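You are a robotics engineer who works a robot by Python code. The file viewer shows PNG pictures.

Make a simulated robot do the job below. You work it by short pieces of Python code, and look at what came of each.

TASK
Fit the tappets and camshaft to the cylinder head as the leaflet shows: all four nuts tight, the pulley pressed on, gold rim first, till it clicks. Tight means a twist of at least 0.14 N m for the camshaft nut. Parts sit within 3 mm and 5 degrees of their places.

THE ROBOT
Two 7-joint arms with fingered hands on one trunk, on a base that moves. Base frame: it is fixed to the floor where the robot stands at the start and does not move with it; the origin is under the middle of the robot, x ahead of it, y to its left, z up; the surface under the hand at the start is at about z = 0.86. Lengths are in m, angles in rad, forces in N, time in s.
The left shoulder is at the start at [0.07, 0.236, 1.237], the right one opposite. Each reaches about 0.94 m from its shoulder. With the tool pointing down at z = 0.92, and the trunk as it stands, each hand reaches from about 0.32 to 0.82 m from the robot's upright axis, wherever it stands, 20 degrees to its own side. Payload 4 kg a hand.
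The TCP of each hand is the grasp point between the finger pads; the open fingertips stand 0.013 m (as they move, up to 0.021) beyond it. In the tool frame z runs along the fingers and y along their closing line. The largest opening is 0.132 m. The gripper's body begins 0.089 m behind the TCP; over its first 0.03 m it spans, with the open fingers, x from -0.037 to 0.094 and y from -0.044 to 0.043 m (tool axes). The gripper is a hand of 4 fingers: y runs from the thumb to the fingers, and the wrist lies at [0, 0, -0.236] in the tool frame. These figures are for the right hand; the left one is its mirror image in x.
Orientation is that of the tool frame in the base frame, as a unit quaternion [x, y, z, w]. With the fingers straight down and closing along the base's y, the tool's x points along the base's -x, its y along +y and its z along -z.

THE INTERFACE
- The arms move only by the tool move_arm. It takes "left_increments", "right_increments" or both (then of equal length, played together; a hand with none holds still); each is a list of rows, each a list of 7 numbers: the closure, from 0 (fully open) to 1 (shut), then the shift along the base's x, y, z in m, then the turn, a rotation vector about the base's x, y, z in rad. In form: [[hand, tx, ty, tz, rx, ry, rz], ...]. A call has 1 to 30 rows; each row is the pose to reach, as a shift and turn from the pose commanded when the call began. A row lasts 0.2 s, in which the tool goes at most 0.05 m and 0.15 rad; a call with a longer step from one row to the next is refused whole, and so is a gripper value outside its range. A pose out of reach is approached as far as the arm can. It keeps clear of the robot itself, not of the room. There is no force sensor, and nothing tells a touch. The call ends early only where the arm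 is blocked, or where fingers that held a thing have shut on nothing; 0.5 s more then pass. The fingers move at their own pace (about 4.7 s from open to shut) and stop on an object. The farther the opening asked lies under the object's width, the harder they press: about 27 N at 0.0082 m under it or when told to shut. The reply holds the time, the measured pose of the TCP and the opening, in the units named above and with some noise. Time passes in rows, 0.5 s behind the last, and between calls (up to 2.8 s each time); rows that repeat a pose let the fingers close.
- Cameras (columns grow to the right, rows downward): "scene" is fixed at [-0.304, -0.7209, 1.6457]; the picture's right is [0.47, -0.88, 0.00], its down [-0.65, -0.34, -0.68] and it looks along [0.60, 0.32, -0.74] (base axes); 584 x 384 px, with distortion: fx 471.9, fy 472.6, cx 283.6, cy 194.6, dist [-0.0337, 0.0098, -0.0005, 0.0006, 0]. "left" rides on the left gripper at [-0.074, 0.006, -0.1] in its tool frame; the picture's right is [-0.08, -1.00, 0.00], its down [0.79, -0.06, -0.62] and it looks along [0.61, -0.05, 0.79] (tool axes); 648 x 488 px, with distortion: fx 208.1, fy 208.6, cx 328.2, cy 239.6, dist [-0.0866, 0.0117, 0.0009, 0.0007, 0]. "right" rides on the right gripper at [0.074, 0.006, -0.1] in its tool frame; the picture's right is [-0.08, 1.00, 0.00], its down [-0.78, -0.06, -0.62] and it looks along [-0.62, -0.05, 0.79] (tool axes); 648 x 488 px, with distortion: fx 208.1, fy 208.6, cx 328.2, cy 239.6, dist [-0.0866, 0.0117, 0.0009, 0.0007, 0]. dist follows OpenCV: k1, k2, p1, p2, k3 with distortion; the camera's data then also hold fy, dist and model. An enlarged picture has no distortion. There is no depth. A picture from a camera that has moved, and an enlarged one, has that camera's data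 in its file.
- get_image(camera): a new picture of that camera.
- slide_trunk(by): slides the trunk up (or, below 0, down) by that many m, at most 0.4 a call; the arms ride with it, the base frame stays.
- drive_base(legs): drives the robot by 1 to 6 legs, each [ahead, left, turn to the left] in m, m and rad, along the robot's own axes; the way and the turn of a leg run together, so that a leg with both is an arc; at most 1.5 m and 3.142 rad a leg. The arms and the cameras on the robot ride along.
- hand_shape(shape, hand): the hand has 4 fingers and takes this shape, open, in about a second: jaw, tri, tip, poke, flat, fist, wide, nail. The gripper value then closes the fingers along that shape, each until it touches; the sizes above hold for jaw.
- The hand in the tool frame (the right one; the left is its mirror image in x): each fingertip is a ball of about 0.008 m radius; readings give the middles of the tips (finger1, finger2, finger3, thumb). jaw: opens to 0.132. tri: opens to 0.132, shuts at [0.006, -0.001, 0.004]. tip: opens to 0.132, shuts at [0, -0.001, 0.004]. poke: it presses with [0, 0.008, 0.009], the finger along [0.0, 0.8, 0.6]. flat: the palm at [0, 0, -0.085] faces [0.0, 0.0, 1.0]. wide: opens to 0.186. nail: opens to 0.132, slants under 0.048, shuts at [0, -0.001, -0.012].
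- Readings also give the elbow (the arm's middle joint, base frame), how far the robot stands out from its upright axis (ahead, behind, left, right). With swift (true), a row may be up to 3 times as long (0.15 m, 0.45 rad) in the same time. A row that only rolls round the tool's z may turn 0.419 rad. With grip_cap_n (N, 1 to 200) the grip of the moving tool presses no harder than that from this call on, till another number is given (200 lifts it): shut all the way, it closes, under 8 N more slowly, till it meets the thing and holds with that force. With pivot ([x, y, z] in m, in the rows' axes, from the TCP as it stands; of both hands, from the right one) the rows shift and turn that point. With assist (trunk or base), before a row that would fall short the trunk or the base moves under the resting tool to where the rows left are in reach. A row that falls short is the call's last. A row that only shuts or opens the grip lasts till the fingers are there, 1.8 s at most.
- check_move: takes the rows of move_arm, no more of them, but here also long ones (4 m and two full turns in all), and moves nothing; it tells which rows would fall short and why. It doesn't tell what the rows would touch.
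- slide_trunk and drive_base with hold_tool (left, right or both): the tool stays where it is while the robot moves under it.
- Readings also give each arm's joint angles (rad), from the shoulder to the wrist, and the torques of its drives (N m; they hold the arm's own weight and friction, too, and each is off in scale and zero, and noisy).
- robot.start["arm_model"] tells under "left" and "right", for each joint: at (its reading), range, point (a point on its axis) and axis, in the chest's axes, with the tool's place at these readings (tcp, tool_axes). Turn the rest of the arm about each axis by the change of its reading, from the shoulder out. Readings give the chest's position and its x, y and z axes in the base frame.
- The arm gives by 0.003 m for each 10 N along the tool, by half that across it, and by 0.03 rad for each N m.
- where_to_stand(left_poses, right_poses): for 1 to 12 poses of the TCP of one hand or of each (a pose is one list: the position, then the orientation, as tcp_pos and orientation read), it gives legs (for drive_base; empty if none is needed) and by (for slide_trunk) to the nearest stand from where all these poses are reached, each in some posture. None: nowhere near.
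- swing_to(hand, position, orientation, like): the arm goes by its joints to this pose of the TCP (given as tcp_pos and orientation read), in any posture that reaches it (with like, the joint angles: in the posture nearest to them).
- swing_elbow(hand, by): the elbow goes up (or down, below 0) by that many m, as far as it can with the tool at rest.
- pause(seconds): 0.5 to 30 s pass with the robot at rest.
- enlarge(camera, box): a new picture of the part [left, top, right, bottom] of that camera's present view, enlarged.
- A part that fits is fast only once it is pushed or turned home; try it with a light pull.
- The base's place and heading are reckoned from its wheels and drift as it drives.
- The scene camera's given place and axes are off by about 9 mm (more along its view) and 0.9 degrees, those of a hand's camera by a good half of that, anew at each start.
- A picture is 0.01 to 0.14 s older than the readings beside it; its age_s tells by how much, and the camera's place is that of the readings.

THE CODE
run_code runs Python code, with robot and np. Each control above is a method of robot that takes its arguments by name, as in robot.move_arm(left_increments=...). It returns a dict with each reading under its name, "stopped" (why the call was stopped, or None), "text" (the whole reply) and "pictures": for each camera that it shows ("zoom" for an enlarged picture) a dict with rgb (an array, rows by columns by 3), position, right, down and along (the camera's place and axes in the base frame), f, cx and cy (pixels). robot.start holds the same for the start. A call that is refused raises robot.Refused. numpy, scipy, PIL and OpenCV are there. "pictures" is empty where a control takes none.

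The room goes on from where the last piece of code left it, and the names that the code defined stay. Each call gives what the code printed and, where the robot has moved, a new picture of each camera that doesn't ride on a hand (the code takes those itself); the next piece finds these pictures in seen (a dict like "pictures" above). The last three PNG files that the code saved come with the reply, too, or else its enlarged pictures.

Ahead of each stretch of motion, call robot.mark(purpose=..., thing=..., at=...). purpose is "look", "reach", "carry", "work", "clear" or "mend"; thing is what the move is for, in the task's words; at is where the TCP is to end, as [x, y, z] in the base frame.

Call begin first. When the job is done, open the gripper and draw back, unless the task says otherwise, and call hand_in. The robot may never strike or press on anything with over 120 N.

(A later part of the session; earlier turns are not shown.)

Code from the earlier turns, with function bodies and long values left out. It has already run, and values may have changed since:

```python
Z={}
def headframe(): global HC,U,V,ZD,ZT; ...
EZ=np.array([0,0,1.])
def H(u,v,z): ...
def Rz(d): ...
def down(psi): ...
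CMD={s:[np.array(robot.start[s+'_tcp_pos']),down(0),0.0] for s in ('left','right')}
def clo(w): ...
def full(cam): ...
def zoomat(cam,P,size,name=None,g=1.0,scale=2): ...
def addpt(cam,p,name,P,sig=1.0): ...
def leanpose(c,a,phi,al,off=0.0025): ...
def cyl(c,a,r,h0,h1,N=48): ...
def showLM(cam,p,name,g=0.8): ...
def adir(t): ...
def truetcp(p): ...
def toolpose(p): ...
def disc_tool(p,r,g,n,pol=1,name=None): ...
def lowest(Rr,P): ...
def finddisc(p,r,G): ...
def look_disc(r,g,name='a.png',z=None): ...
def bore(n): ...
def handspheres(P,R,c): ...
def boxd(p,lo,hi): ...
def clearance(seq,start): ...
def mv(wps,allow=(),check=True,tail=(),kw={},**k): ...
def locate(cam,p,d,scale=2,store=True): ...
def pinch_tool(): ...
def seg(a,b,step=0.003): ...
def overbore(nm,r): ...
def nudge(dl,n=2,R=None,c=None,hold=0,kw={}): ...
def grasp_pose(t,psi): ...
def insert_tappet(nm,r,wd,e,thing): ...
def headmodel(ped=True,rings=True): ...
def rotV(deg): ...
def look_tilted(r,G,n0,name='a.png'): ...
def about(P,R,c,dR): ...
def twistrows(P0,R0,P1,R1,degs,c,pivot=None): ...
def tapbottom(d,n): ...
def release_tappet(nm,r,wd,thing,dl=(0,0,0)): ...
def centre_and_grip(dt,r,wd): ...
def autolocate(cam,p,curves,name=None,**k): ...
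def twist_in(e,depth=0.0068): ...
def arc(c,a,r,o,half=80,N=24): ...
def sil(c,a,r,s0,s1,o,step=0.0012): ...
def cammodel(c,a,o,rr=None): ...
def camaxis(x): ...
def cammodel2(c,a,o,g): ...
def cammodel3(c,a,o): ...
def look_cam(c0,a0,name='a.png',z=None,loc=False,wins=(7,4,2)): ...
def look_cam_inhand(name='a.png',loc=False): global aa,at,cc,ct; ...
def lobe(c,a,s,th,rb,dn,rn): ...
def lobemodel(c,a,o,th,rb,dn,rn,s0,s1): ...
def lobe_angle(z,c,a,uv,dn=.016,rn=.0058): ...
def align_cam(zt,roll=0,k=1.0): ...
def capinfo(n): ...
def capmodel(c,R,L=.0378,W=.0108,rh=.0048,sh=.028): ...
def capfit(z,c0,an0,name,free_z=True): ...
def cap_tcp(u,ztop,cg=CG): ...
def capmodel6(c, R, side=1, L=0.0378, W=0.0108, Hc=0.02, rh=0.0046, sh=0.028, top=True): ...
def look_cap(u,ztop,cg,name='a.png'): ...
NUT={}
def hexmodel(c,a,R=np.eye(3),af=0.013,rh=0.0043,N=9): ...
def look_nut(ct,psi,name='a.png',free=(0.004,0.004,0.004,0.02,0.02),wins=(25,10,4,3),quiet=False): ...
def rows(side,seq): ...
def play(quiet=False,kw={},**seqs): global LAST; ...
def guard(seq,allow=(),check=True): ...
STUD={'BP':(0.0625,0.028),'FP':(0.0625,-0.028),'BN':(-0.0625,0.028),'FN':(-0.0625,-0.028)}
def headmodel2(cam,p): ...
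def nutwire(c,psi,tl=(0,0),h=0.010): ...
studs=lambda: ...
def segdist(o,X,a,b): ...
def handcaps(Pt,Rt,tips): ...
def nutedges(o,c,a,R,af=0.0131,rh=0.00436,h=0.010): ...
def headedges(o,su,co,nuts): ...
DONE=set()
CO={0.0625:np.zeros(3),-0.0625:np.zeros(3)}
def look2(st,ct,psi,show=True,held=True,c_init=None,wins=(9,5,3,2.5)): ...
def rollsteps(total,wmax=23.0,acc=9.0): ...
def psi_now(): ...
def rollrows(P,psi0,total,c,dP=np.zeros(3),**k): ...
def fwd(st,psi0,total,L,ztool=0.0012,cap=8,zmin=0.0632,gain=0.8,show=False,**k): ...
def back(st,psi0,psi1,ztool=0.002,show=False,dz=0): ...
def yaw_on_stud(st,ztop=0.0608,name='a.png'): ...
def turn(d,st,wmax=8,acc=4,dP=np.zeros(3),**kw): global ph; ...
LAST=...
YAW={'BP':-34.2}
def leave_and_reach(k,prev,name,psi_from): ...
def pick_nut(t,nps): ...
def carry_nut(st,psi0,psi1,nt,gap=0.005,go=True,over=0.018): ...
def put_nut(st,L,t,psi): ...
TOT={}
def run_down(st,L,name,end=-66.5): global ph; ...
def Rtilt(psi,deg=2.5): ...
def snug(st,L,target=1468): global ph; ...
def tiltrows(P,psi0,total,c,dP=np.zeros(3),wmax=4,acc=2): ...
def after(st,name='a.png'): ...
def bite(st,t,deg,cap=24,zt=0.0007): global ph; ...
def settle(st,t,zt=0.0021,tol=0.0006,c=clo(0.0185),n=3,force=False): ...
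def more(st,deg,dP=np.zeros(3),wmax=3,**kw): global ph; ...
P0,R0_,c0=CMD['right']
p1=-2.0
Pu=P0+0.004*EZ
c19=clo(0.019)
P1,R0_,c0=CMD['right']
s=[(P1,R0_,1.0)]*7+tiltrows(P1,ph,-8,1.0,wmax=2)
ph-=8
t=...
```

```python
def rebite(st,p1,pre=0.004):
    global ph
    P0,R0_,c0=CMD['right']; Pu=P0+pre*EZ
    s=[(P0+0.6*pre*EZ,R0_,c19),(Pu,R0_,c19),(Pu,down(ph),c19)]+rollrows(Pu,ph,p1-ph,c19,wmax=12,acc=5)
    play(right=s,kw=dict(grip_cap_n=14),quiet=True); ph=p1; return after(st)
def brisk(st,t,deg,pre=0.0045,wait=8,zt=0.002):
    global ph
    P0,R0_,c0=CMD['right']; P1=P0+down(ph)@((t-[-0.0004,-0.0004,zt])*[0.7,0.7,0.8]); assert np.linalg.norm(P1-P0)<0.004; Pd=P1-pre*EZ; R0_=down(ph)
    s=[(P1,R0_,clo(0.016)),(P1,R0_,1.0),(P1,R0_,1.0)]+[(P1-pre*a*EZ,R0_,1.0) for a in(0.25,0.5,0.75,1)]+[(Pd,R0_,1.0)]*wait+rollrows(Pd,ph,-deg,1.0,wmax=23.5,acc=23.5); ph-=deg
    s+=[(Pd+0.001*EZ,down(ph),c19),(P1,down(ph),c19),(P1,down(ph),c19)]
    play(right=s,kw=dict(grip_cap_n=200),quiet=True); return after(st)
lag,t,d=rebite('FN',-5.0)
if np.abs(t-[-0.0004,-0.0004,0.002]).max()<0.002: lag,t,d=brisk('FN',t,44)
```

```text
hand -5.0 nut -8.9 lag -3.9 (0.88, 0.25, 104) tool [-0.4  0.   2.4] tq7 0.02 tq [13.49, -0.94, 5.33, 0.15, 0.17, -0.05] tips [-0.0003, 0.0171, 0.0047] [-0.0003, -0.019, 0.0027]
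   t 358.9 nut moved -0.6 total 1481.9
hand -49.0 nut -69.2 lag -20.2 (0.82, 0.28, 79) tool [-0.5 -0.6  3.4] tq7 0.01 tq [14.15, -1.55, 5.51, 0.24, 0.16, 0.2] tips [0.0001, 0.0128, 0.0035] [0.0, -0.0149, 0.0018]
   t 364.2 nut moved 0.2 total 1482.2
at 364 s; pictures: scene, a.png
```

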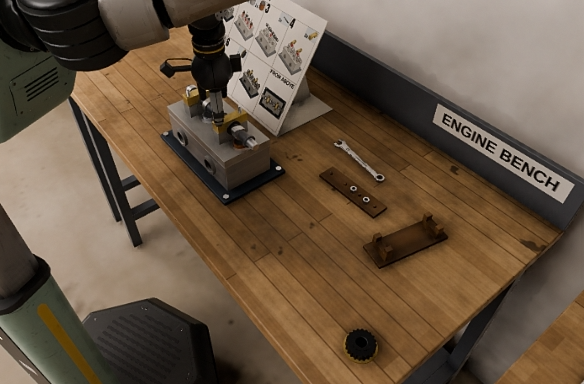

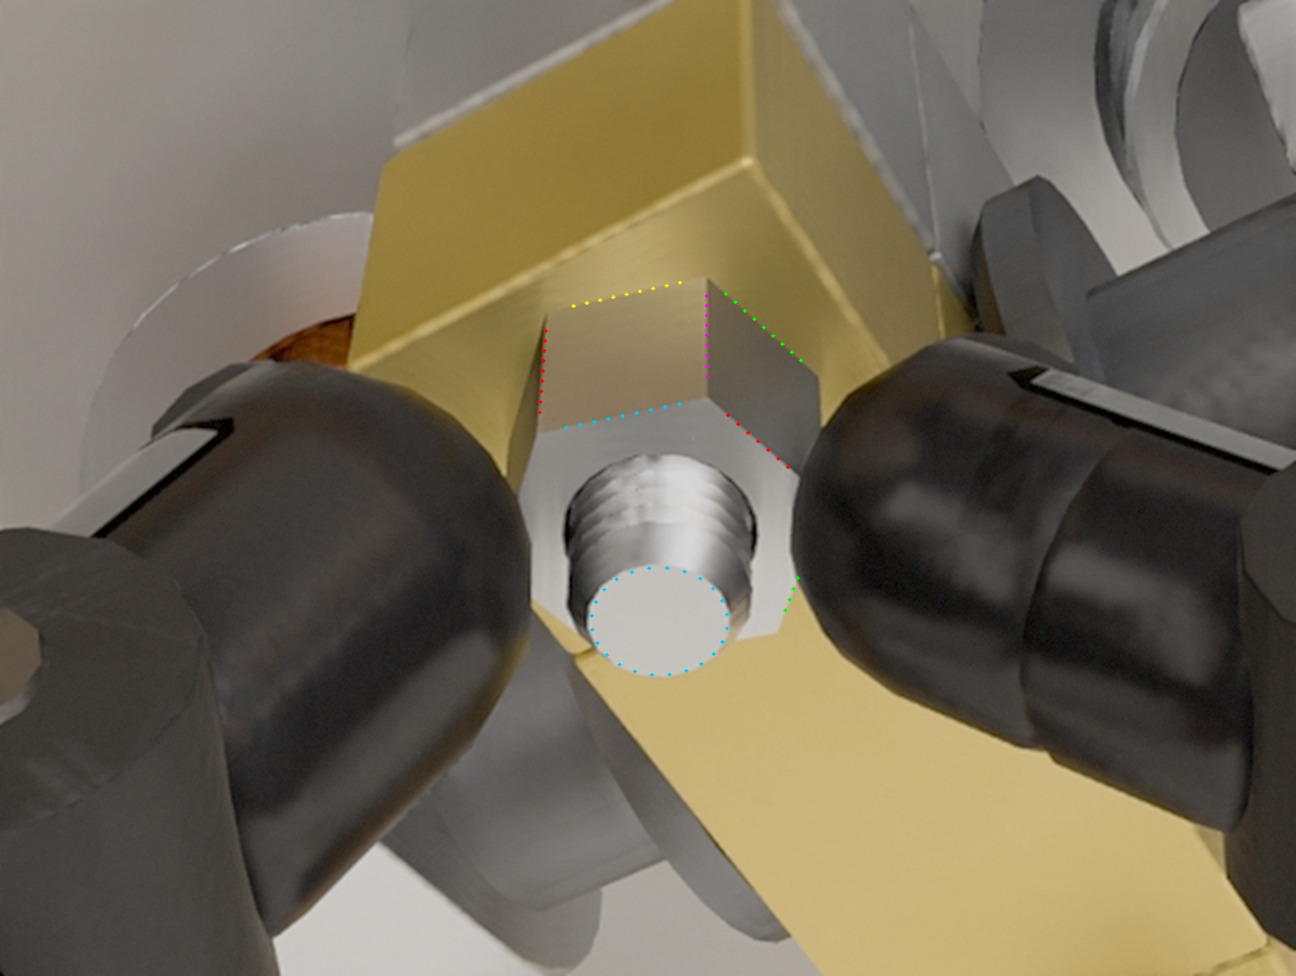

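```python
DONE.add('FN'); TOT['BP']=1483.5
t,c,ps,_=leave_and_reach(3,'second nut','third nut',ph)
if np.abs(t-[0,0,0.0065]).max()<0.0035:
    t,ok=pick_nut(t,NUT[3][1]); print(ok)
```

```text
rows 22 clear {'table': 0.014, 'head': 0.048, 'ped': 0.046, 'stud': 0.02, 'leaflet': 0.106}
right t 371.1 stopped None P [ 0.4281 -0.4953  0.8865] err mm [-1.2 -0.4 -2.3] rot err [ 0.0019  0.0041 -0.0004] w 0.0229
  tips [[0.0226, 0.1029, -0.0121], [0.0002, 0.0188, 0.0054], [-0.023, 0.0991, -0.009], [0.0002, -0.0207, 0.0041]] 
  q [1.545, 1.271, -2.117, 1.642, -1.0, -0.044, -0.997] tq [12.7, 0.81, 6.45, -0.19, -0.03, -0.02, 0.06] chest [0.0043, -0.0022, 1.3756]
nut (1.0, 0.23, 90) tool [-1.46 -1.89  7.37] H [-297.1   162.84  -81.62] psi 78.0 tilt about tool x,y [-0.  0.] bloom 0.12
nut (1.0, 0.23, 90) tool [-0.94 -0.39  3.17] H [-296.1   160.75  -81.25] psi 78.2 tilt about tool x,y [-0.1 -0. ] bloom 0.12
nut (0.84, 0.23, 80) tool [-1.17 -1.19  3.17] H [-295.64  161.67  -81.36] psi 77.9 tilt about tool x,y [-1.5 -0.3] bloom 0.12
nut (0.85, 0.25, 85) tool [-1.52 -1.24  3.75] H [-294.56  164.    -71.25] psi 78.2 tilt about tool x,y [-2.2 -1.2] bloom 0.09
w 0.0096
True
at 375 s; pictures: scene, a.png
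```

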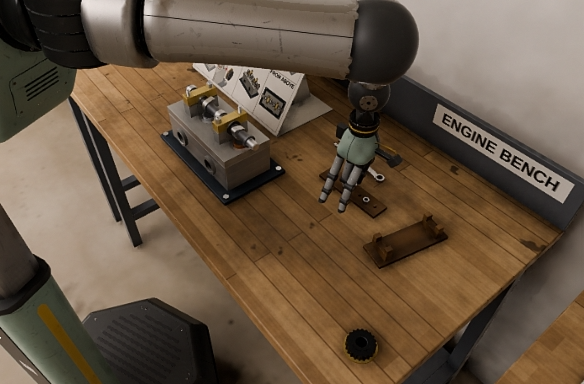

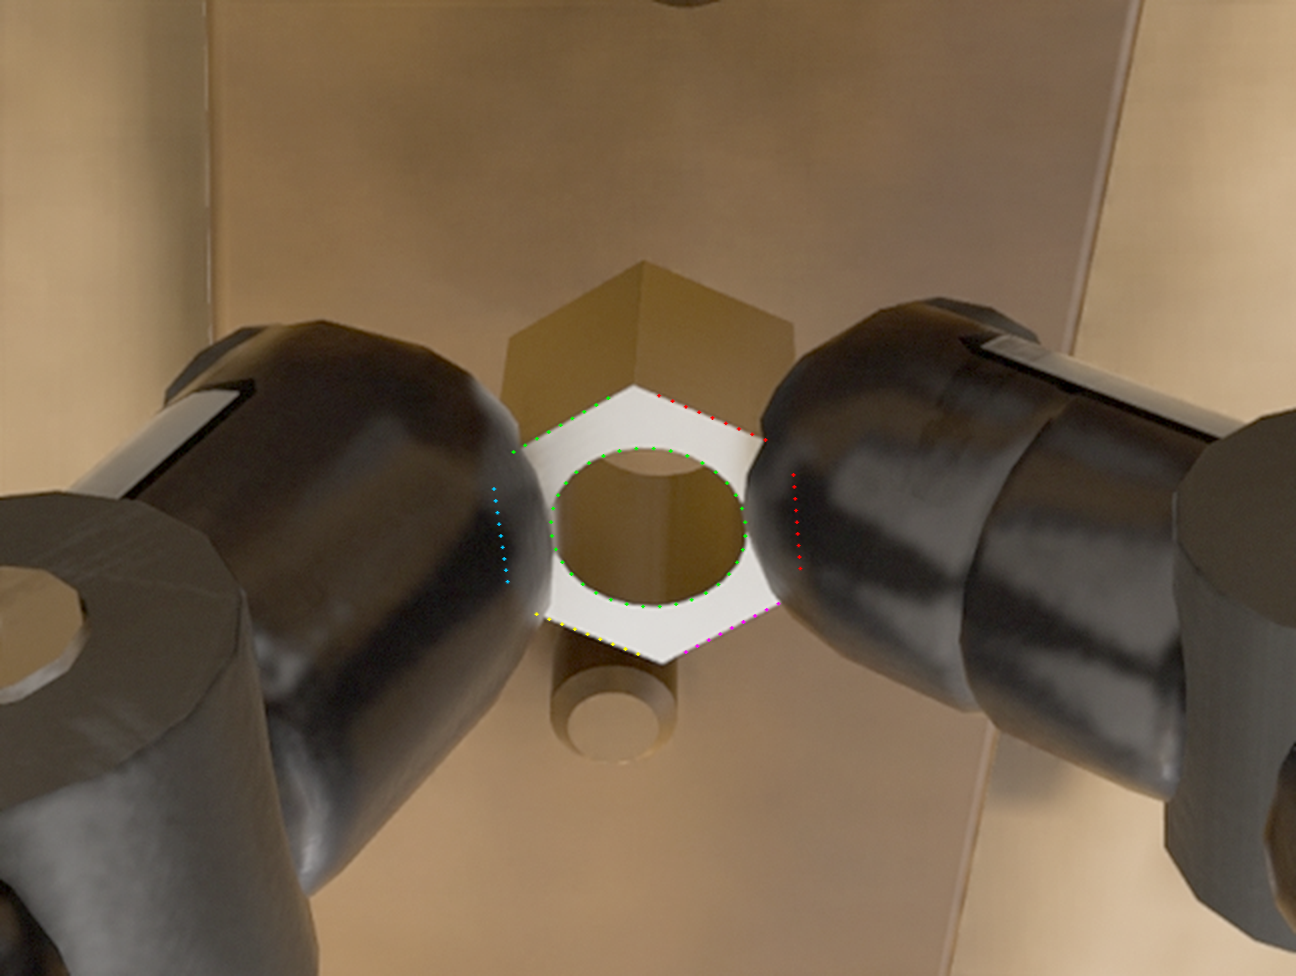

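```python
t=np.array([-0.0012,-0.0012,0.0034])
robot.mark(purpose='carry',thing='third nut',at=H(*STUD['FP'],0.068).tolist())
r=carry_nut('FP',psi_now(),201.5,t,over=0.022); ph=201.5
L1=look2('FP',t,201.5)
```

```text
rows 21 clear {'table': 0.026, 'head': 0.074, 'ped': 0.043, 'stud': 0.01, 'leaflet': 0.084}
right t 379.7 stopped None P [ 0.4015 -0.092   1.0454] err mm [ 2.  -0.8 -3.5] rot err [-0.0036 -0.0027 -0.0052] w 0.0096
  tips [[0.0226, 0.0782, 0.0033], [0.0001, 0.0109, 0.0048], [-0.0227, 0.0858, 0.0003], [0.0001, -0.0155, 0.0038]] 
  q [1.88, 0.435, -1.976, 2.182, -1.194, 0.072, -1.806] tq [16.58, 0.52, 6.39, -0.92, 0.15, -0.09, 0.0] chest [0.0049, 0.0015, 1.3755]
inl 0.82 {'top': [0.87, 1.76, 81.63], 'bot': [0.63, 2.13, 71.64], 'tool': [-0.31, -1.13, 2.08], 'tcp': [0.28, 2.76, 83.71]} psi 201.5 offs [  0.23  -0.06  -0.67  -0.12  -1.23  -0.76   0.38   0.09 -13.75]
at 380 s; pictures: scene, h.png, a.png, l.png
```

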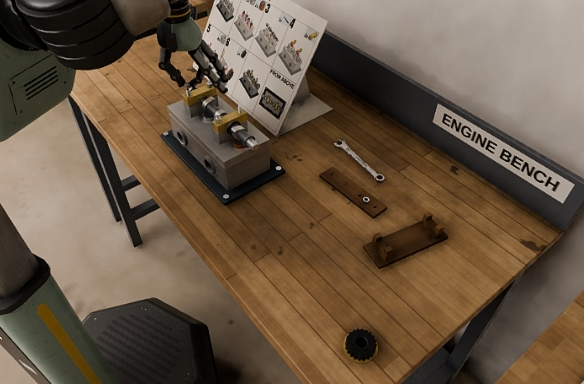

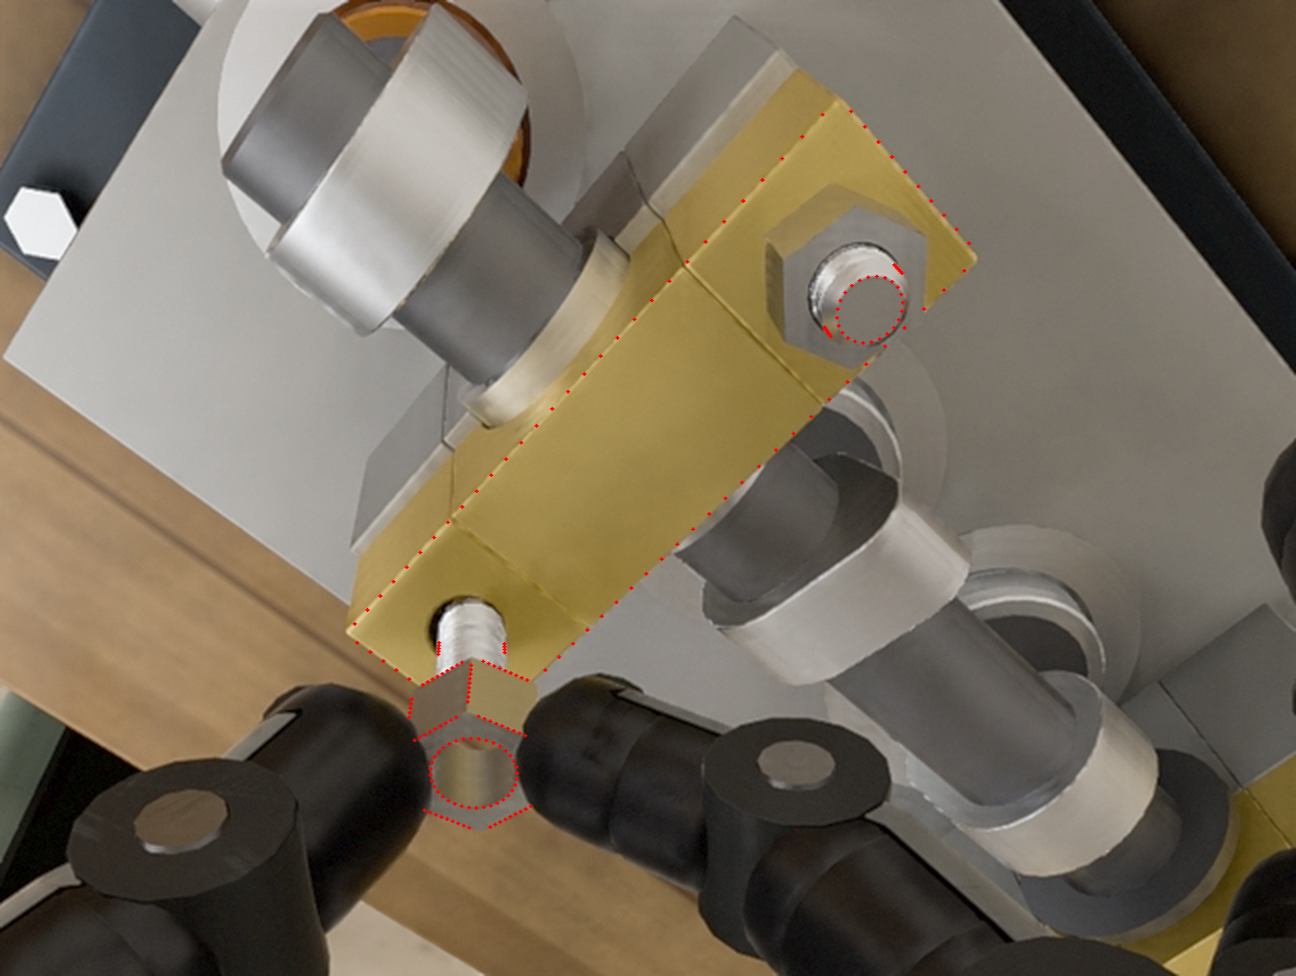

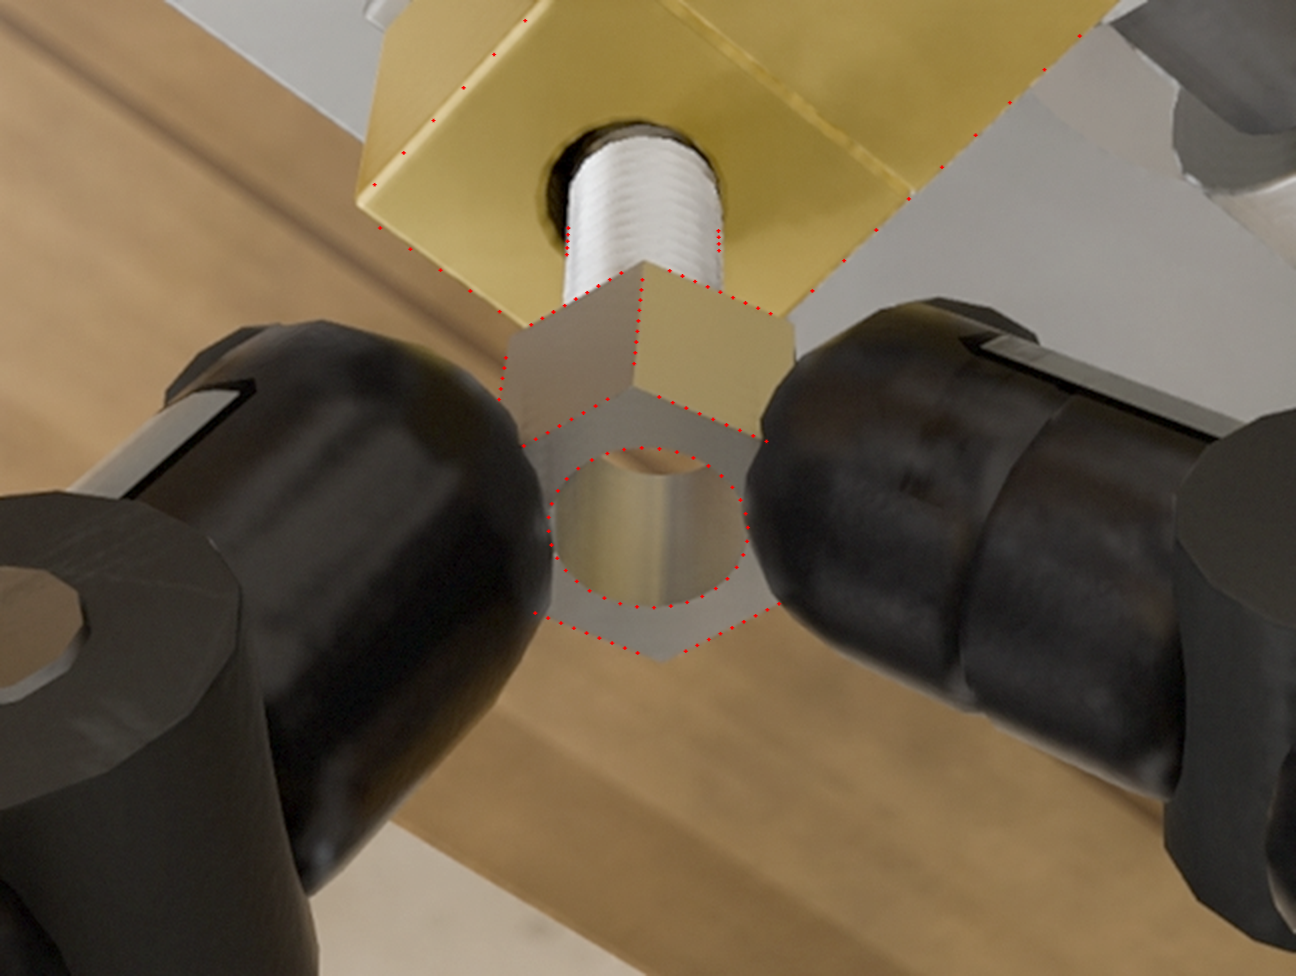

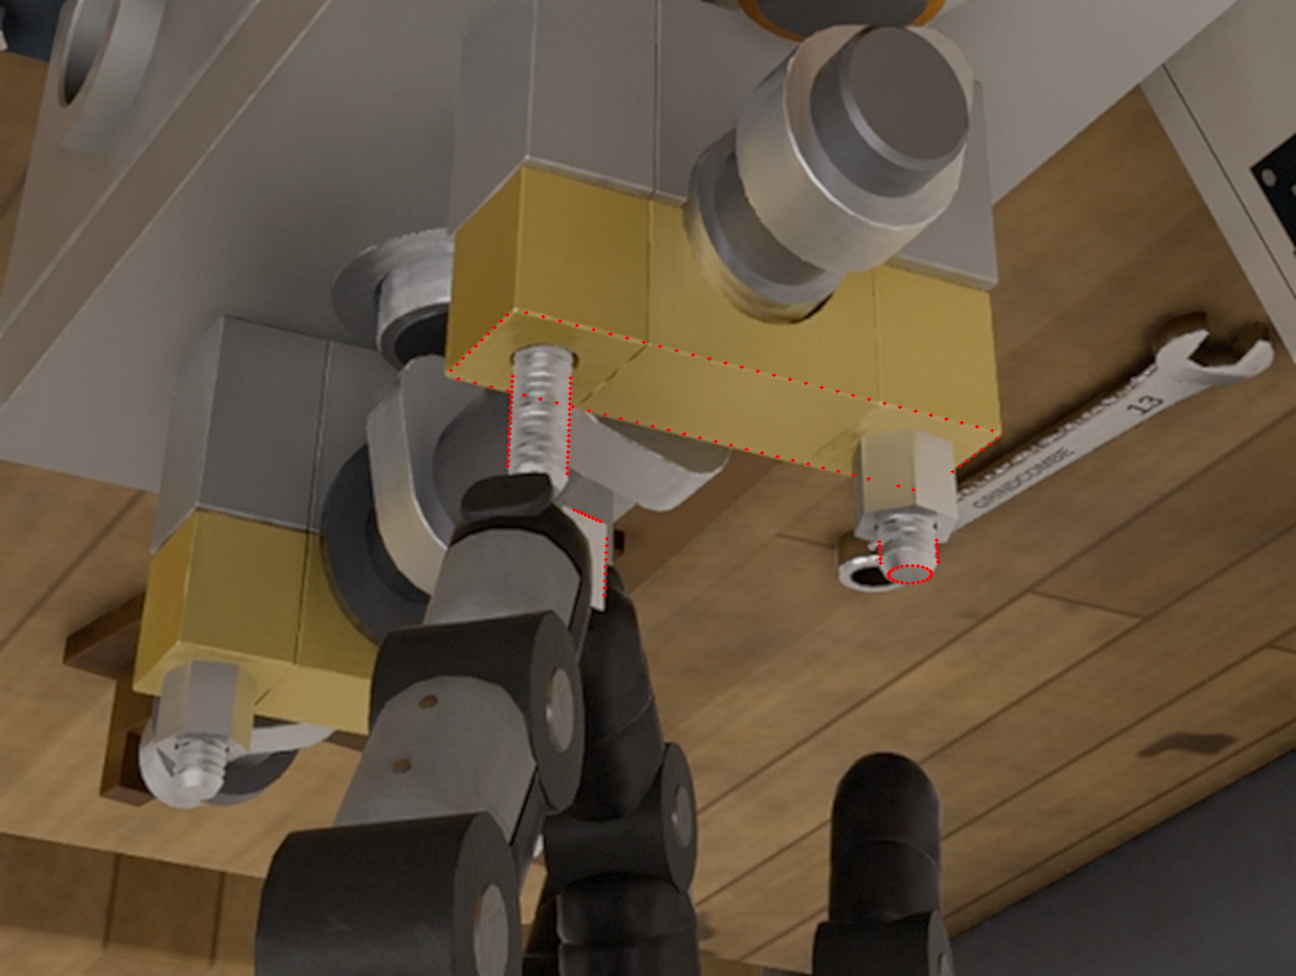

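```python
CO[0.0625]=np.array([0.0003,0.0001,-0.012])
L1,ok=put_nut('FP',L1,t,201.5); print(ok)
```

```text
right t 380.4 stopped None P [ 0.3991 -0.0921  1.0432] err mm [ 1.3 -1.1 -3.4] rot err [-0.0036 -0.0027 -0.0052] w 0.0095
  tips [[0.0226, 0.0782, 0.0033], [0.0001, 0.0109, 0.0048], [-0.0227, 0.0858, 0.0003], [-0.0007, -0.0146, 0.0031]] 
  q [1.874, 0.431, -1.977, 2.183, -1.192, 0.065, -1.801] tq [16.78, 0.04, 6.4, -0.81, 0.09, -0.04, 0.05] chest [0.0049, 0.0016, 1.3755]
inl 0.81 {'top': [0.66, -0.09, 79.17], 'bot': [0.51, 0.24, 69.18], 'tool': [-0.34, -1.05, 2.11], 'tcp': [0.15, 0.88, 81.28]} psi 201.5 offs [  0.15   0.02  -0.66  -0.17   0.11  -0.38   0.41   0.03 -15.73]
inl 0.83 {'top': [-0.63, -0.29, 72.8], 'bot': [-0.15, -0.57, 62.81], 'tool': [-0.36, -0.59, 1.77], 'tcp': [-0.8, 0.37, 74.56]} psi 201.4 offs [  0.07   0.01  -0.7   -0.2    0.44  -0.19   0.37   0.01 -14.99]
right t 382.9 stopped None P [ 0.3983 -0.0908  1.0278] err mm [ 0.4  0.1 -2.3] rot err [-0.0032 -0.0047 -0.0052] w 0.0114
  tips [[0.0226, 0.0782, 0.0033], [0.0001, 0.0122, 0.0051], [-0.0226, 0.0868, 0.0], [0.0002, -0.0138, 0.0021]] 
  q [1.843, 0.422, -1.995, 2.175, -1.18, 0.024, -1.806] tq [14.77, -0.63, 5.31, -0.15, 0.42, 0.47, 0.05] chest [0.0049, 0.0015, 1.3756]
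inl 0.7 {'top': [-0.06, 0.05, 65.8], 'bot': [-0.01, 0.12, 55.8], 'tool': [0.13, -0.3, 0.39], 'tcp': [-0.36, 0.17, 66.19]} psi 201.1 offs [ 0.12 -0.13 -0.62 -0.14 -0.61 -0.48  0.17 -0.06 -7.33]
True
at 383 s; pictures: scene, h.png, a.png, l.png
```

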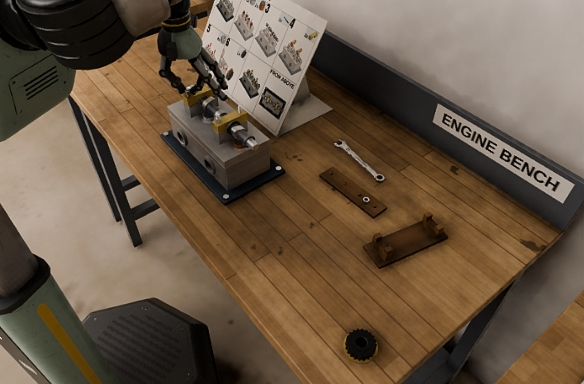

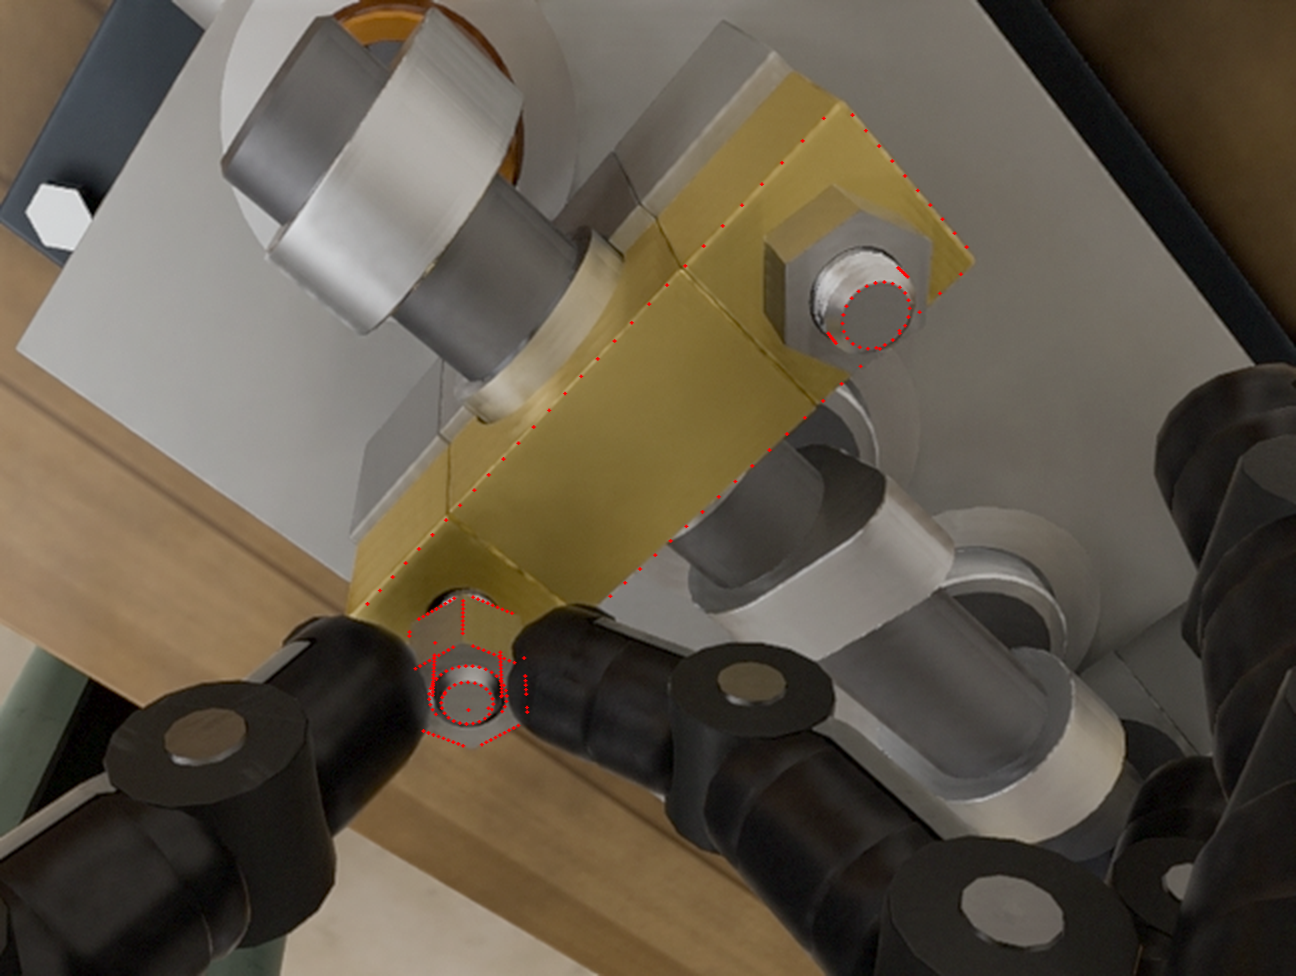

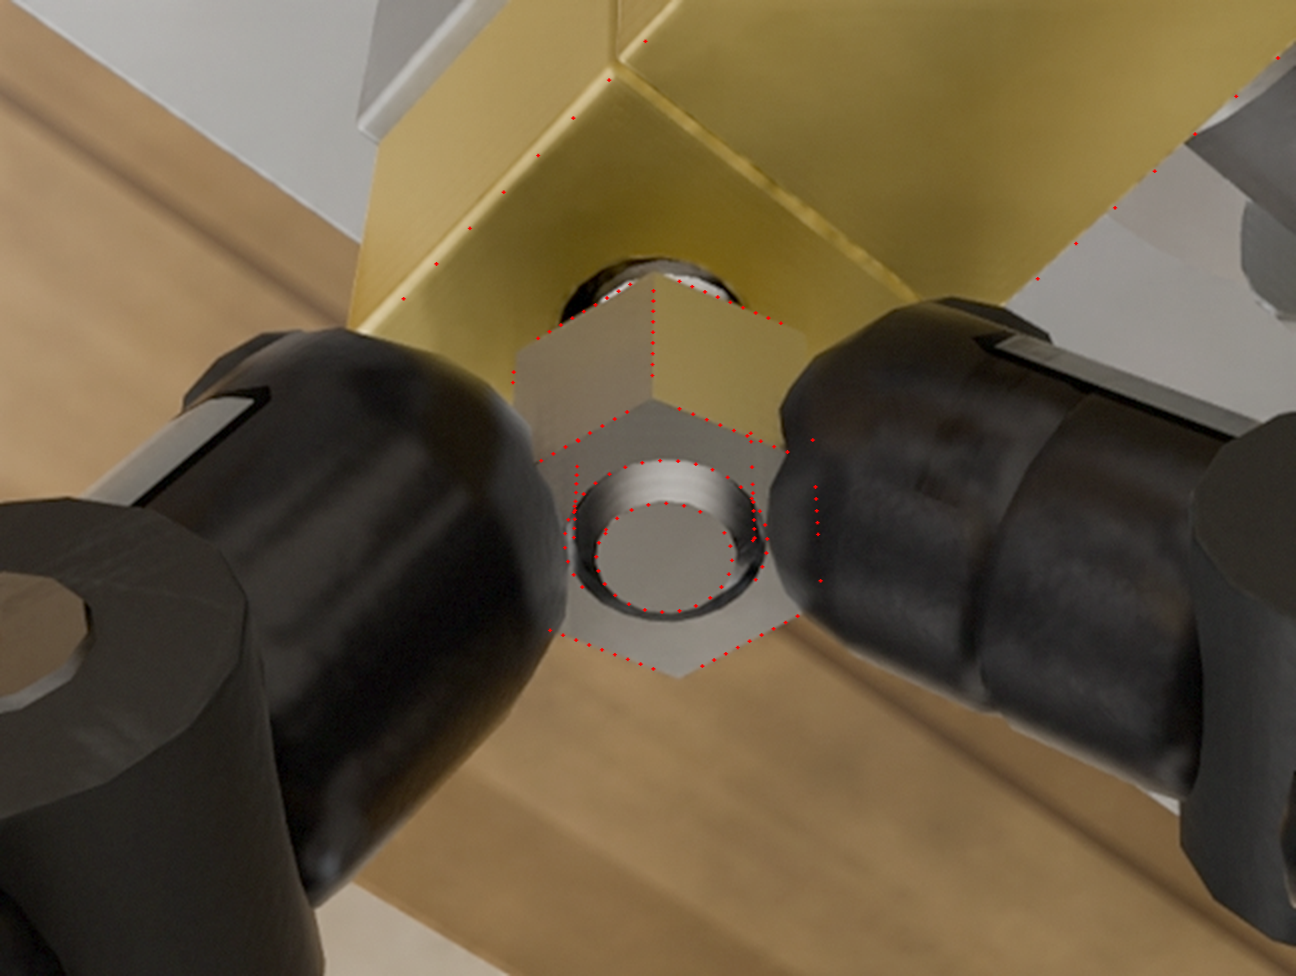

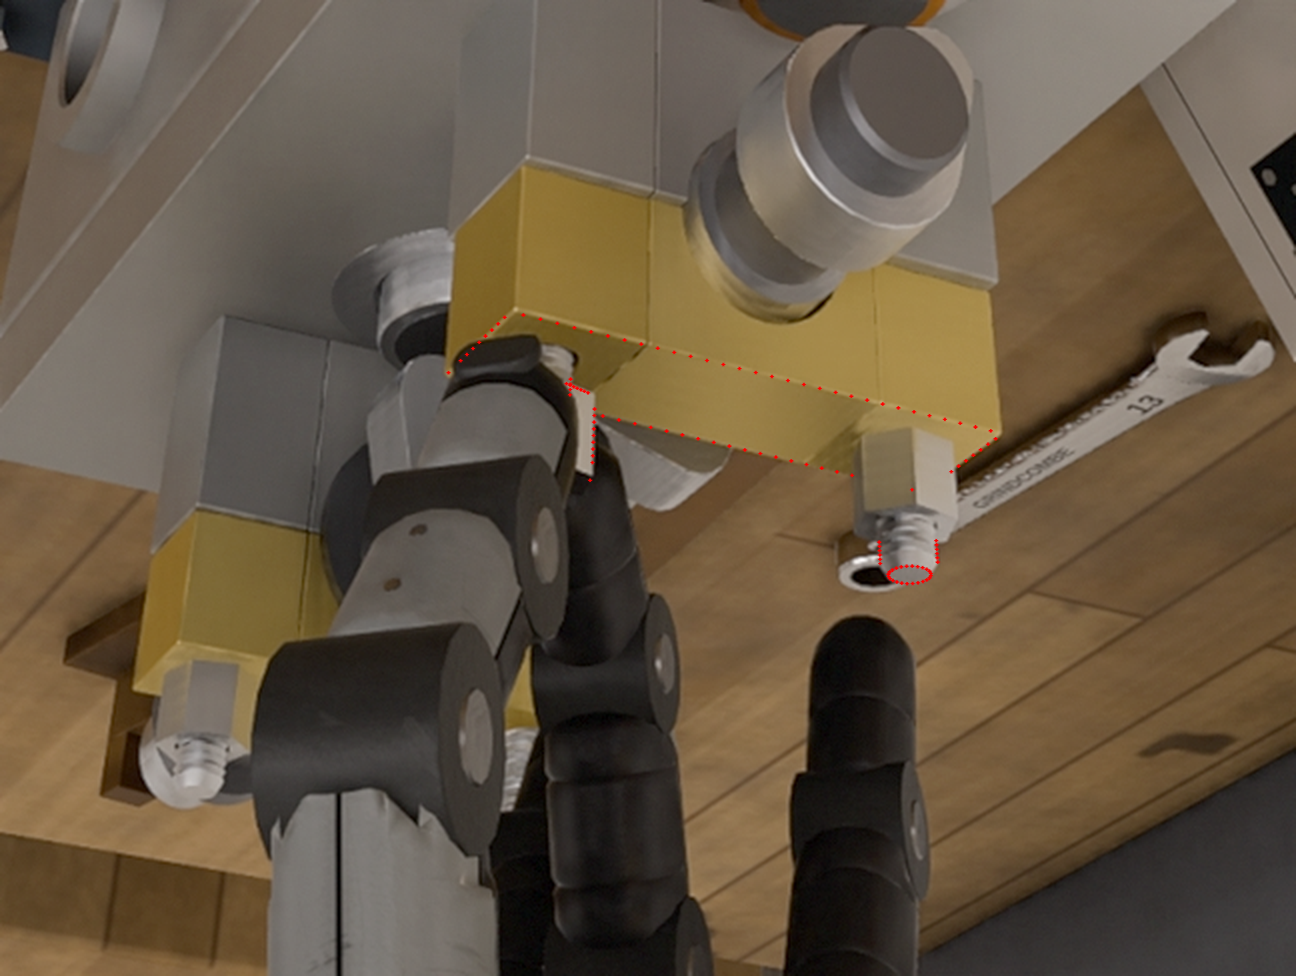

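```python
def snug(st,L,target=1447):
    global ph
    p1=ph; d=target-TOT[st]+3.5; P0,R0_,c0=CMD['right']
    P1=P0-0.7*(L['tcp'][0]*U+L['tcp'][1]*V)+0.7*(0.0636-L['tcp'][2])*EZ
    r=play(right=[(P1,down(p1),clo(0.016)),(P1,down(p1),1.0)]+rollrows(P1,p1,-d,1.0,acc=7,dP=-0.0008*EZ),kw=dict(grip_cap_n=8),quiet=True); ph=p1-d
    lag,t=yaw_on_stud(st,name='h.png'); TOT[st]+=d-lag; YAW[st]=ph+lag; print('total',TOT[st])
    p1=min(YAW[st]+60-4,2); P0=CMD['right'][0]
    s=[(P0,down(ph),c19)]+rollrows(P0,ph,p1-ph,c19,wmax=14,acc=6,dP=-0.001*EZ)
    r=play(right=s,quiet=True); ph=p1; return after(st)
L1,ok=run_down('FP',L1,'third nut',end=-61); print(ok,ph)
if ok: lag,t,d=snug('FP',L1)
```

```text
q [1.782, 0.445, -1.929, 2.164, -1.244, 0.01, 2.759]
inl 0.7 {'top': [0.06, -0.01, 65.09], 'bot': [0.12, -0.02, 55.09], 'tool': [-0.14, -0.46, 0.41], 'tcp': [0.51, 0.16, 65.5]} psi -59.3 offs [ -0.09  -0.21  -0.32  -0.2   -3.42  -1.81   0.15  -0.06 -12.99]
back t 390.5 None w 0.0218 q [2.066, 0.286, -2.262, 2.185, -0.883, 0.108, -2.431] tq [17.13, 1.47, 5.27, -1.27, -0.03, 0.03, 0.05] elbow [0.3793, -0.3101, 1.5176]
inl 0.76 {'top': [-0.12, 0.04, 64.86], 'bot': [0.0, 0.05, 54.86], 'tool': [-1.01, 0.15, 0.57], 'tcp': [0.9, -0.01, 65.43]} psi 240.2 offs [ -0.07   0.    -0.62  -0.25   0.52  -0.13   0.56  -0.01 -15.19]
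fwd t 395.4 None w 0.0095 q [1.796, 0.443, -1.943, 2.168, -1.232, 0.017, 2.756] tq [17.04, 0.9, 5.96, 0.13, -0.33, 0.39, -0.01] elbow [0.3913, -0.3558, 1.4386]
inl 0.72 {'top': [-0.07, 0.14, 63.84], 'bot': [0.01, 0.1, 53.84], 'tool': [0.5, -0.16, 1.51], 'tcp': [-0.23, 0.64, 65.36]} psi -58.1 offs [  0.09  -0.32  -0.62  -0.26  -1.49  -0.95   0.25   0.45 -21.88]
back t 399.8 None w 0.0201 q [2.077, 0.279, -2.279, 2.192, -0.866, 0.105, -2.447] tq [16.73, 1.51, 4.94, -1.78, 0.06, 0.07, 0.08] elbow [0.3783, -0.313, 1.5239]
inl 0.79 {'top': [-0.15, 0.03, 63.82], 'bot': [-0.04, 0.02, 53.82], 'tool': [0.28, 0.16, 1.73], 'tcp': [-0.41, -0.16, 65.54]} psi 241.3 offs [ -0.16   0.06  -0.66  -0.26   0.3   -0.2    0.55  -0.06 -14.61]
fwd t 404.5 None w 0.0107 q [1.803, 0.436, -1.957, 2.166, -1.22, 0.014, 2.758] tq [16.99, -0.02, 6.58, -0.8, 0.09, -0.31, 0.02] elbow [0.3918, -0.3543, 1.4418]
inl 0.7 {'top': [-0.14, 0.12, 62.76], 'bot': [-0.11, 0.09, 52.76], 'tool': [0.59, -0.08, 1.31], 'tcp': [-0.43, 0.64, 64.07]} psi -58.4 offs [ -0.03  -0.38  -0.43  -0.09  -1.02  -0.75   0.2    0.45 -24.63]
back t 408.9 None w 0.0213 q [2.051, 0.298, -2.25, 2.185, -0.902, 0.101, -2.456] tq [17.33, 0.95, 5.03, -1.65, 0.15, 0.08, 0.03] elbow [0.3773, -0.3172, 1.5124]
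inl 0.77 {'top': [-0.19, 0.07, 62.7], 'bot': [-0.09, 0.11, 52.7], 'tool': [0.25, -1.02, 1.45], 'tcp': [-0.51, 1.07, 64.16]} psi 241.6 offs [ -0.03  -0.06  -0.65  -0.18   0.78   0.     0.56   0.02 -14.91]
fwd t 413.2 None w 0.013 q [1.78, 0.438, -1.929, 2.162, -1.248, 0.009, 2.758] tq [15.98, -0.84, 7.06, -0.12, 0.71, 0.32, 0.03] elbow [0.3895, -0.3544, 1.4308]
inl 0.75 {'top': [-0.07, 0.13, 61.77], 'bot': [-0.01, 0.09, 51.77], 'tool': [-0.37, -0.53, 1.88], 'tcp': [0.59, 0.17, 63.65]} psi -57.4 offs [ -0.09  -0.24  -0.58  -0.18  -1.95  -1.31   0.26   0.41 -23.16]
back t 417.7 None w 0.0216 q [2.063, 0.283, -2.271, 2.187, -0.874, 0.101, -2.468] tq [16.5, 0.61, 4.8, -1.75, 0.14, -0.11, 0.03] elbow [0.3788, -0.3114, 1.5195]
inl 0.8 {'top': [-0.13, 0.06, 61.71], 'bot': [-0.04, 0.07, 51.71], 'tool': [-0.27, 1.07, 1.42], 'tcp': [0.22, -0.99, 63.13]} psi 242.3 offs [ -0.1   -0.01  -0.77  -0.2    0.06  -0.31   0.59  -0.04 -14.39]
total 1158.4797088395662
True 242.63565454136412
hand -49.4 nut -44.6 lag 4.8 (0.85, 0.33, 82) tool [ 0.2 -1.   4.4] tq7 0.0 tq [16.76, 0.86, 5.76, -0.17, -0.17, 0.12] tips [-0.0002, 0.0111, 0.0037] [0.0004, -0.0146, 0.0027]
total 1445.72108715005
hand 2.0 nut 15.0 lag 13.0 (0.82, 0.5, 109) tool [-0.5  0.2  3.4] tq7 0.05 tq [17.48, 0.38, 6.36, -0.57, 0.13, 0.08] tips [-0.0004, 0.0169, 0.005] [0.0003, -0.0189, 0.0049]
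   t 425.0 nut moved 0.4 total 1446.1
at 425 s; pictures: scene, l.png, h.png, a.png
```

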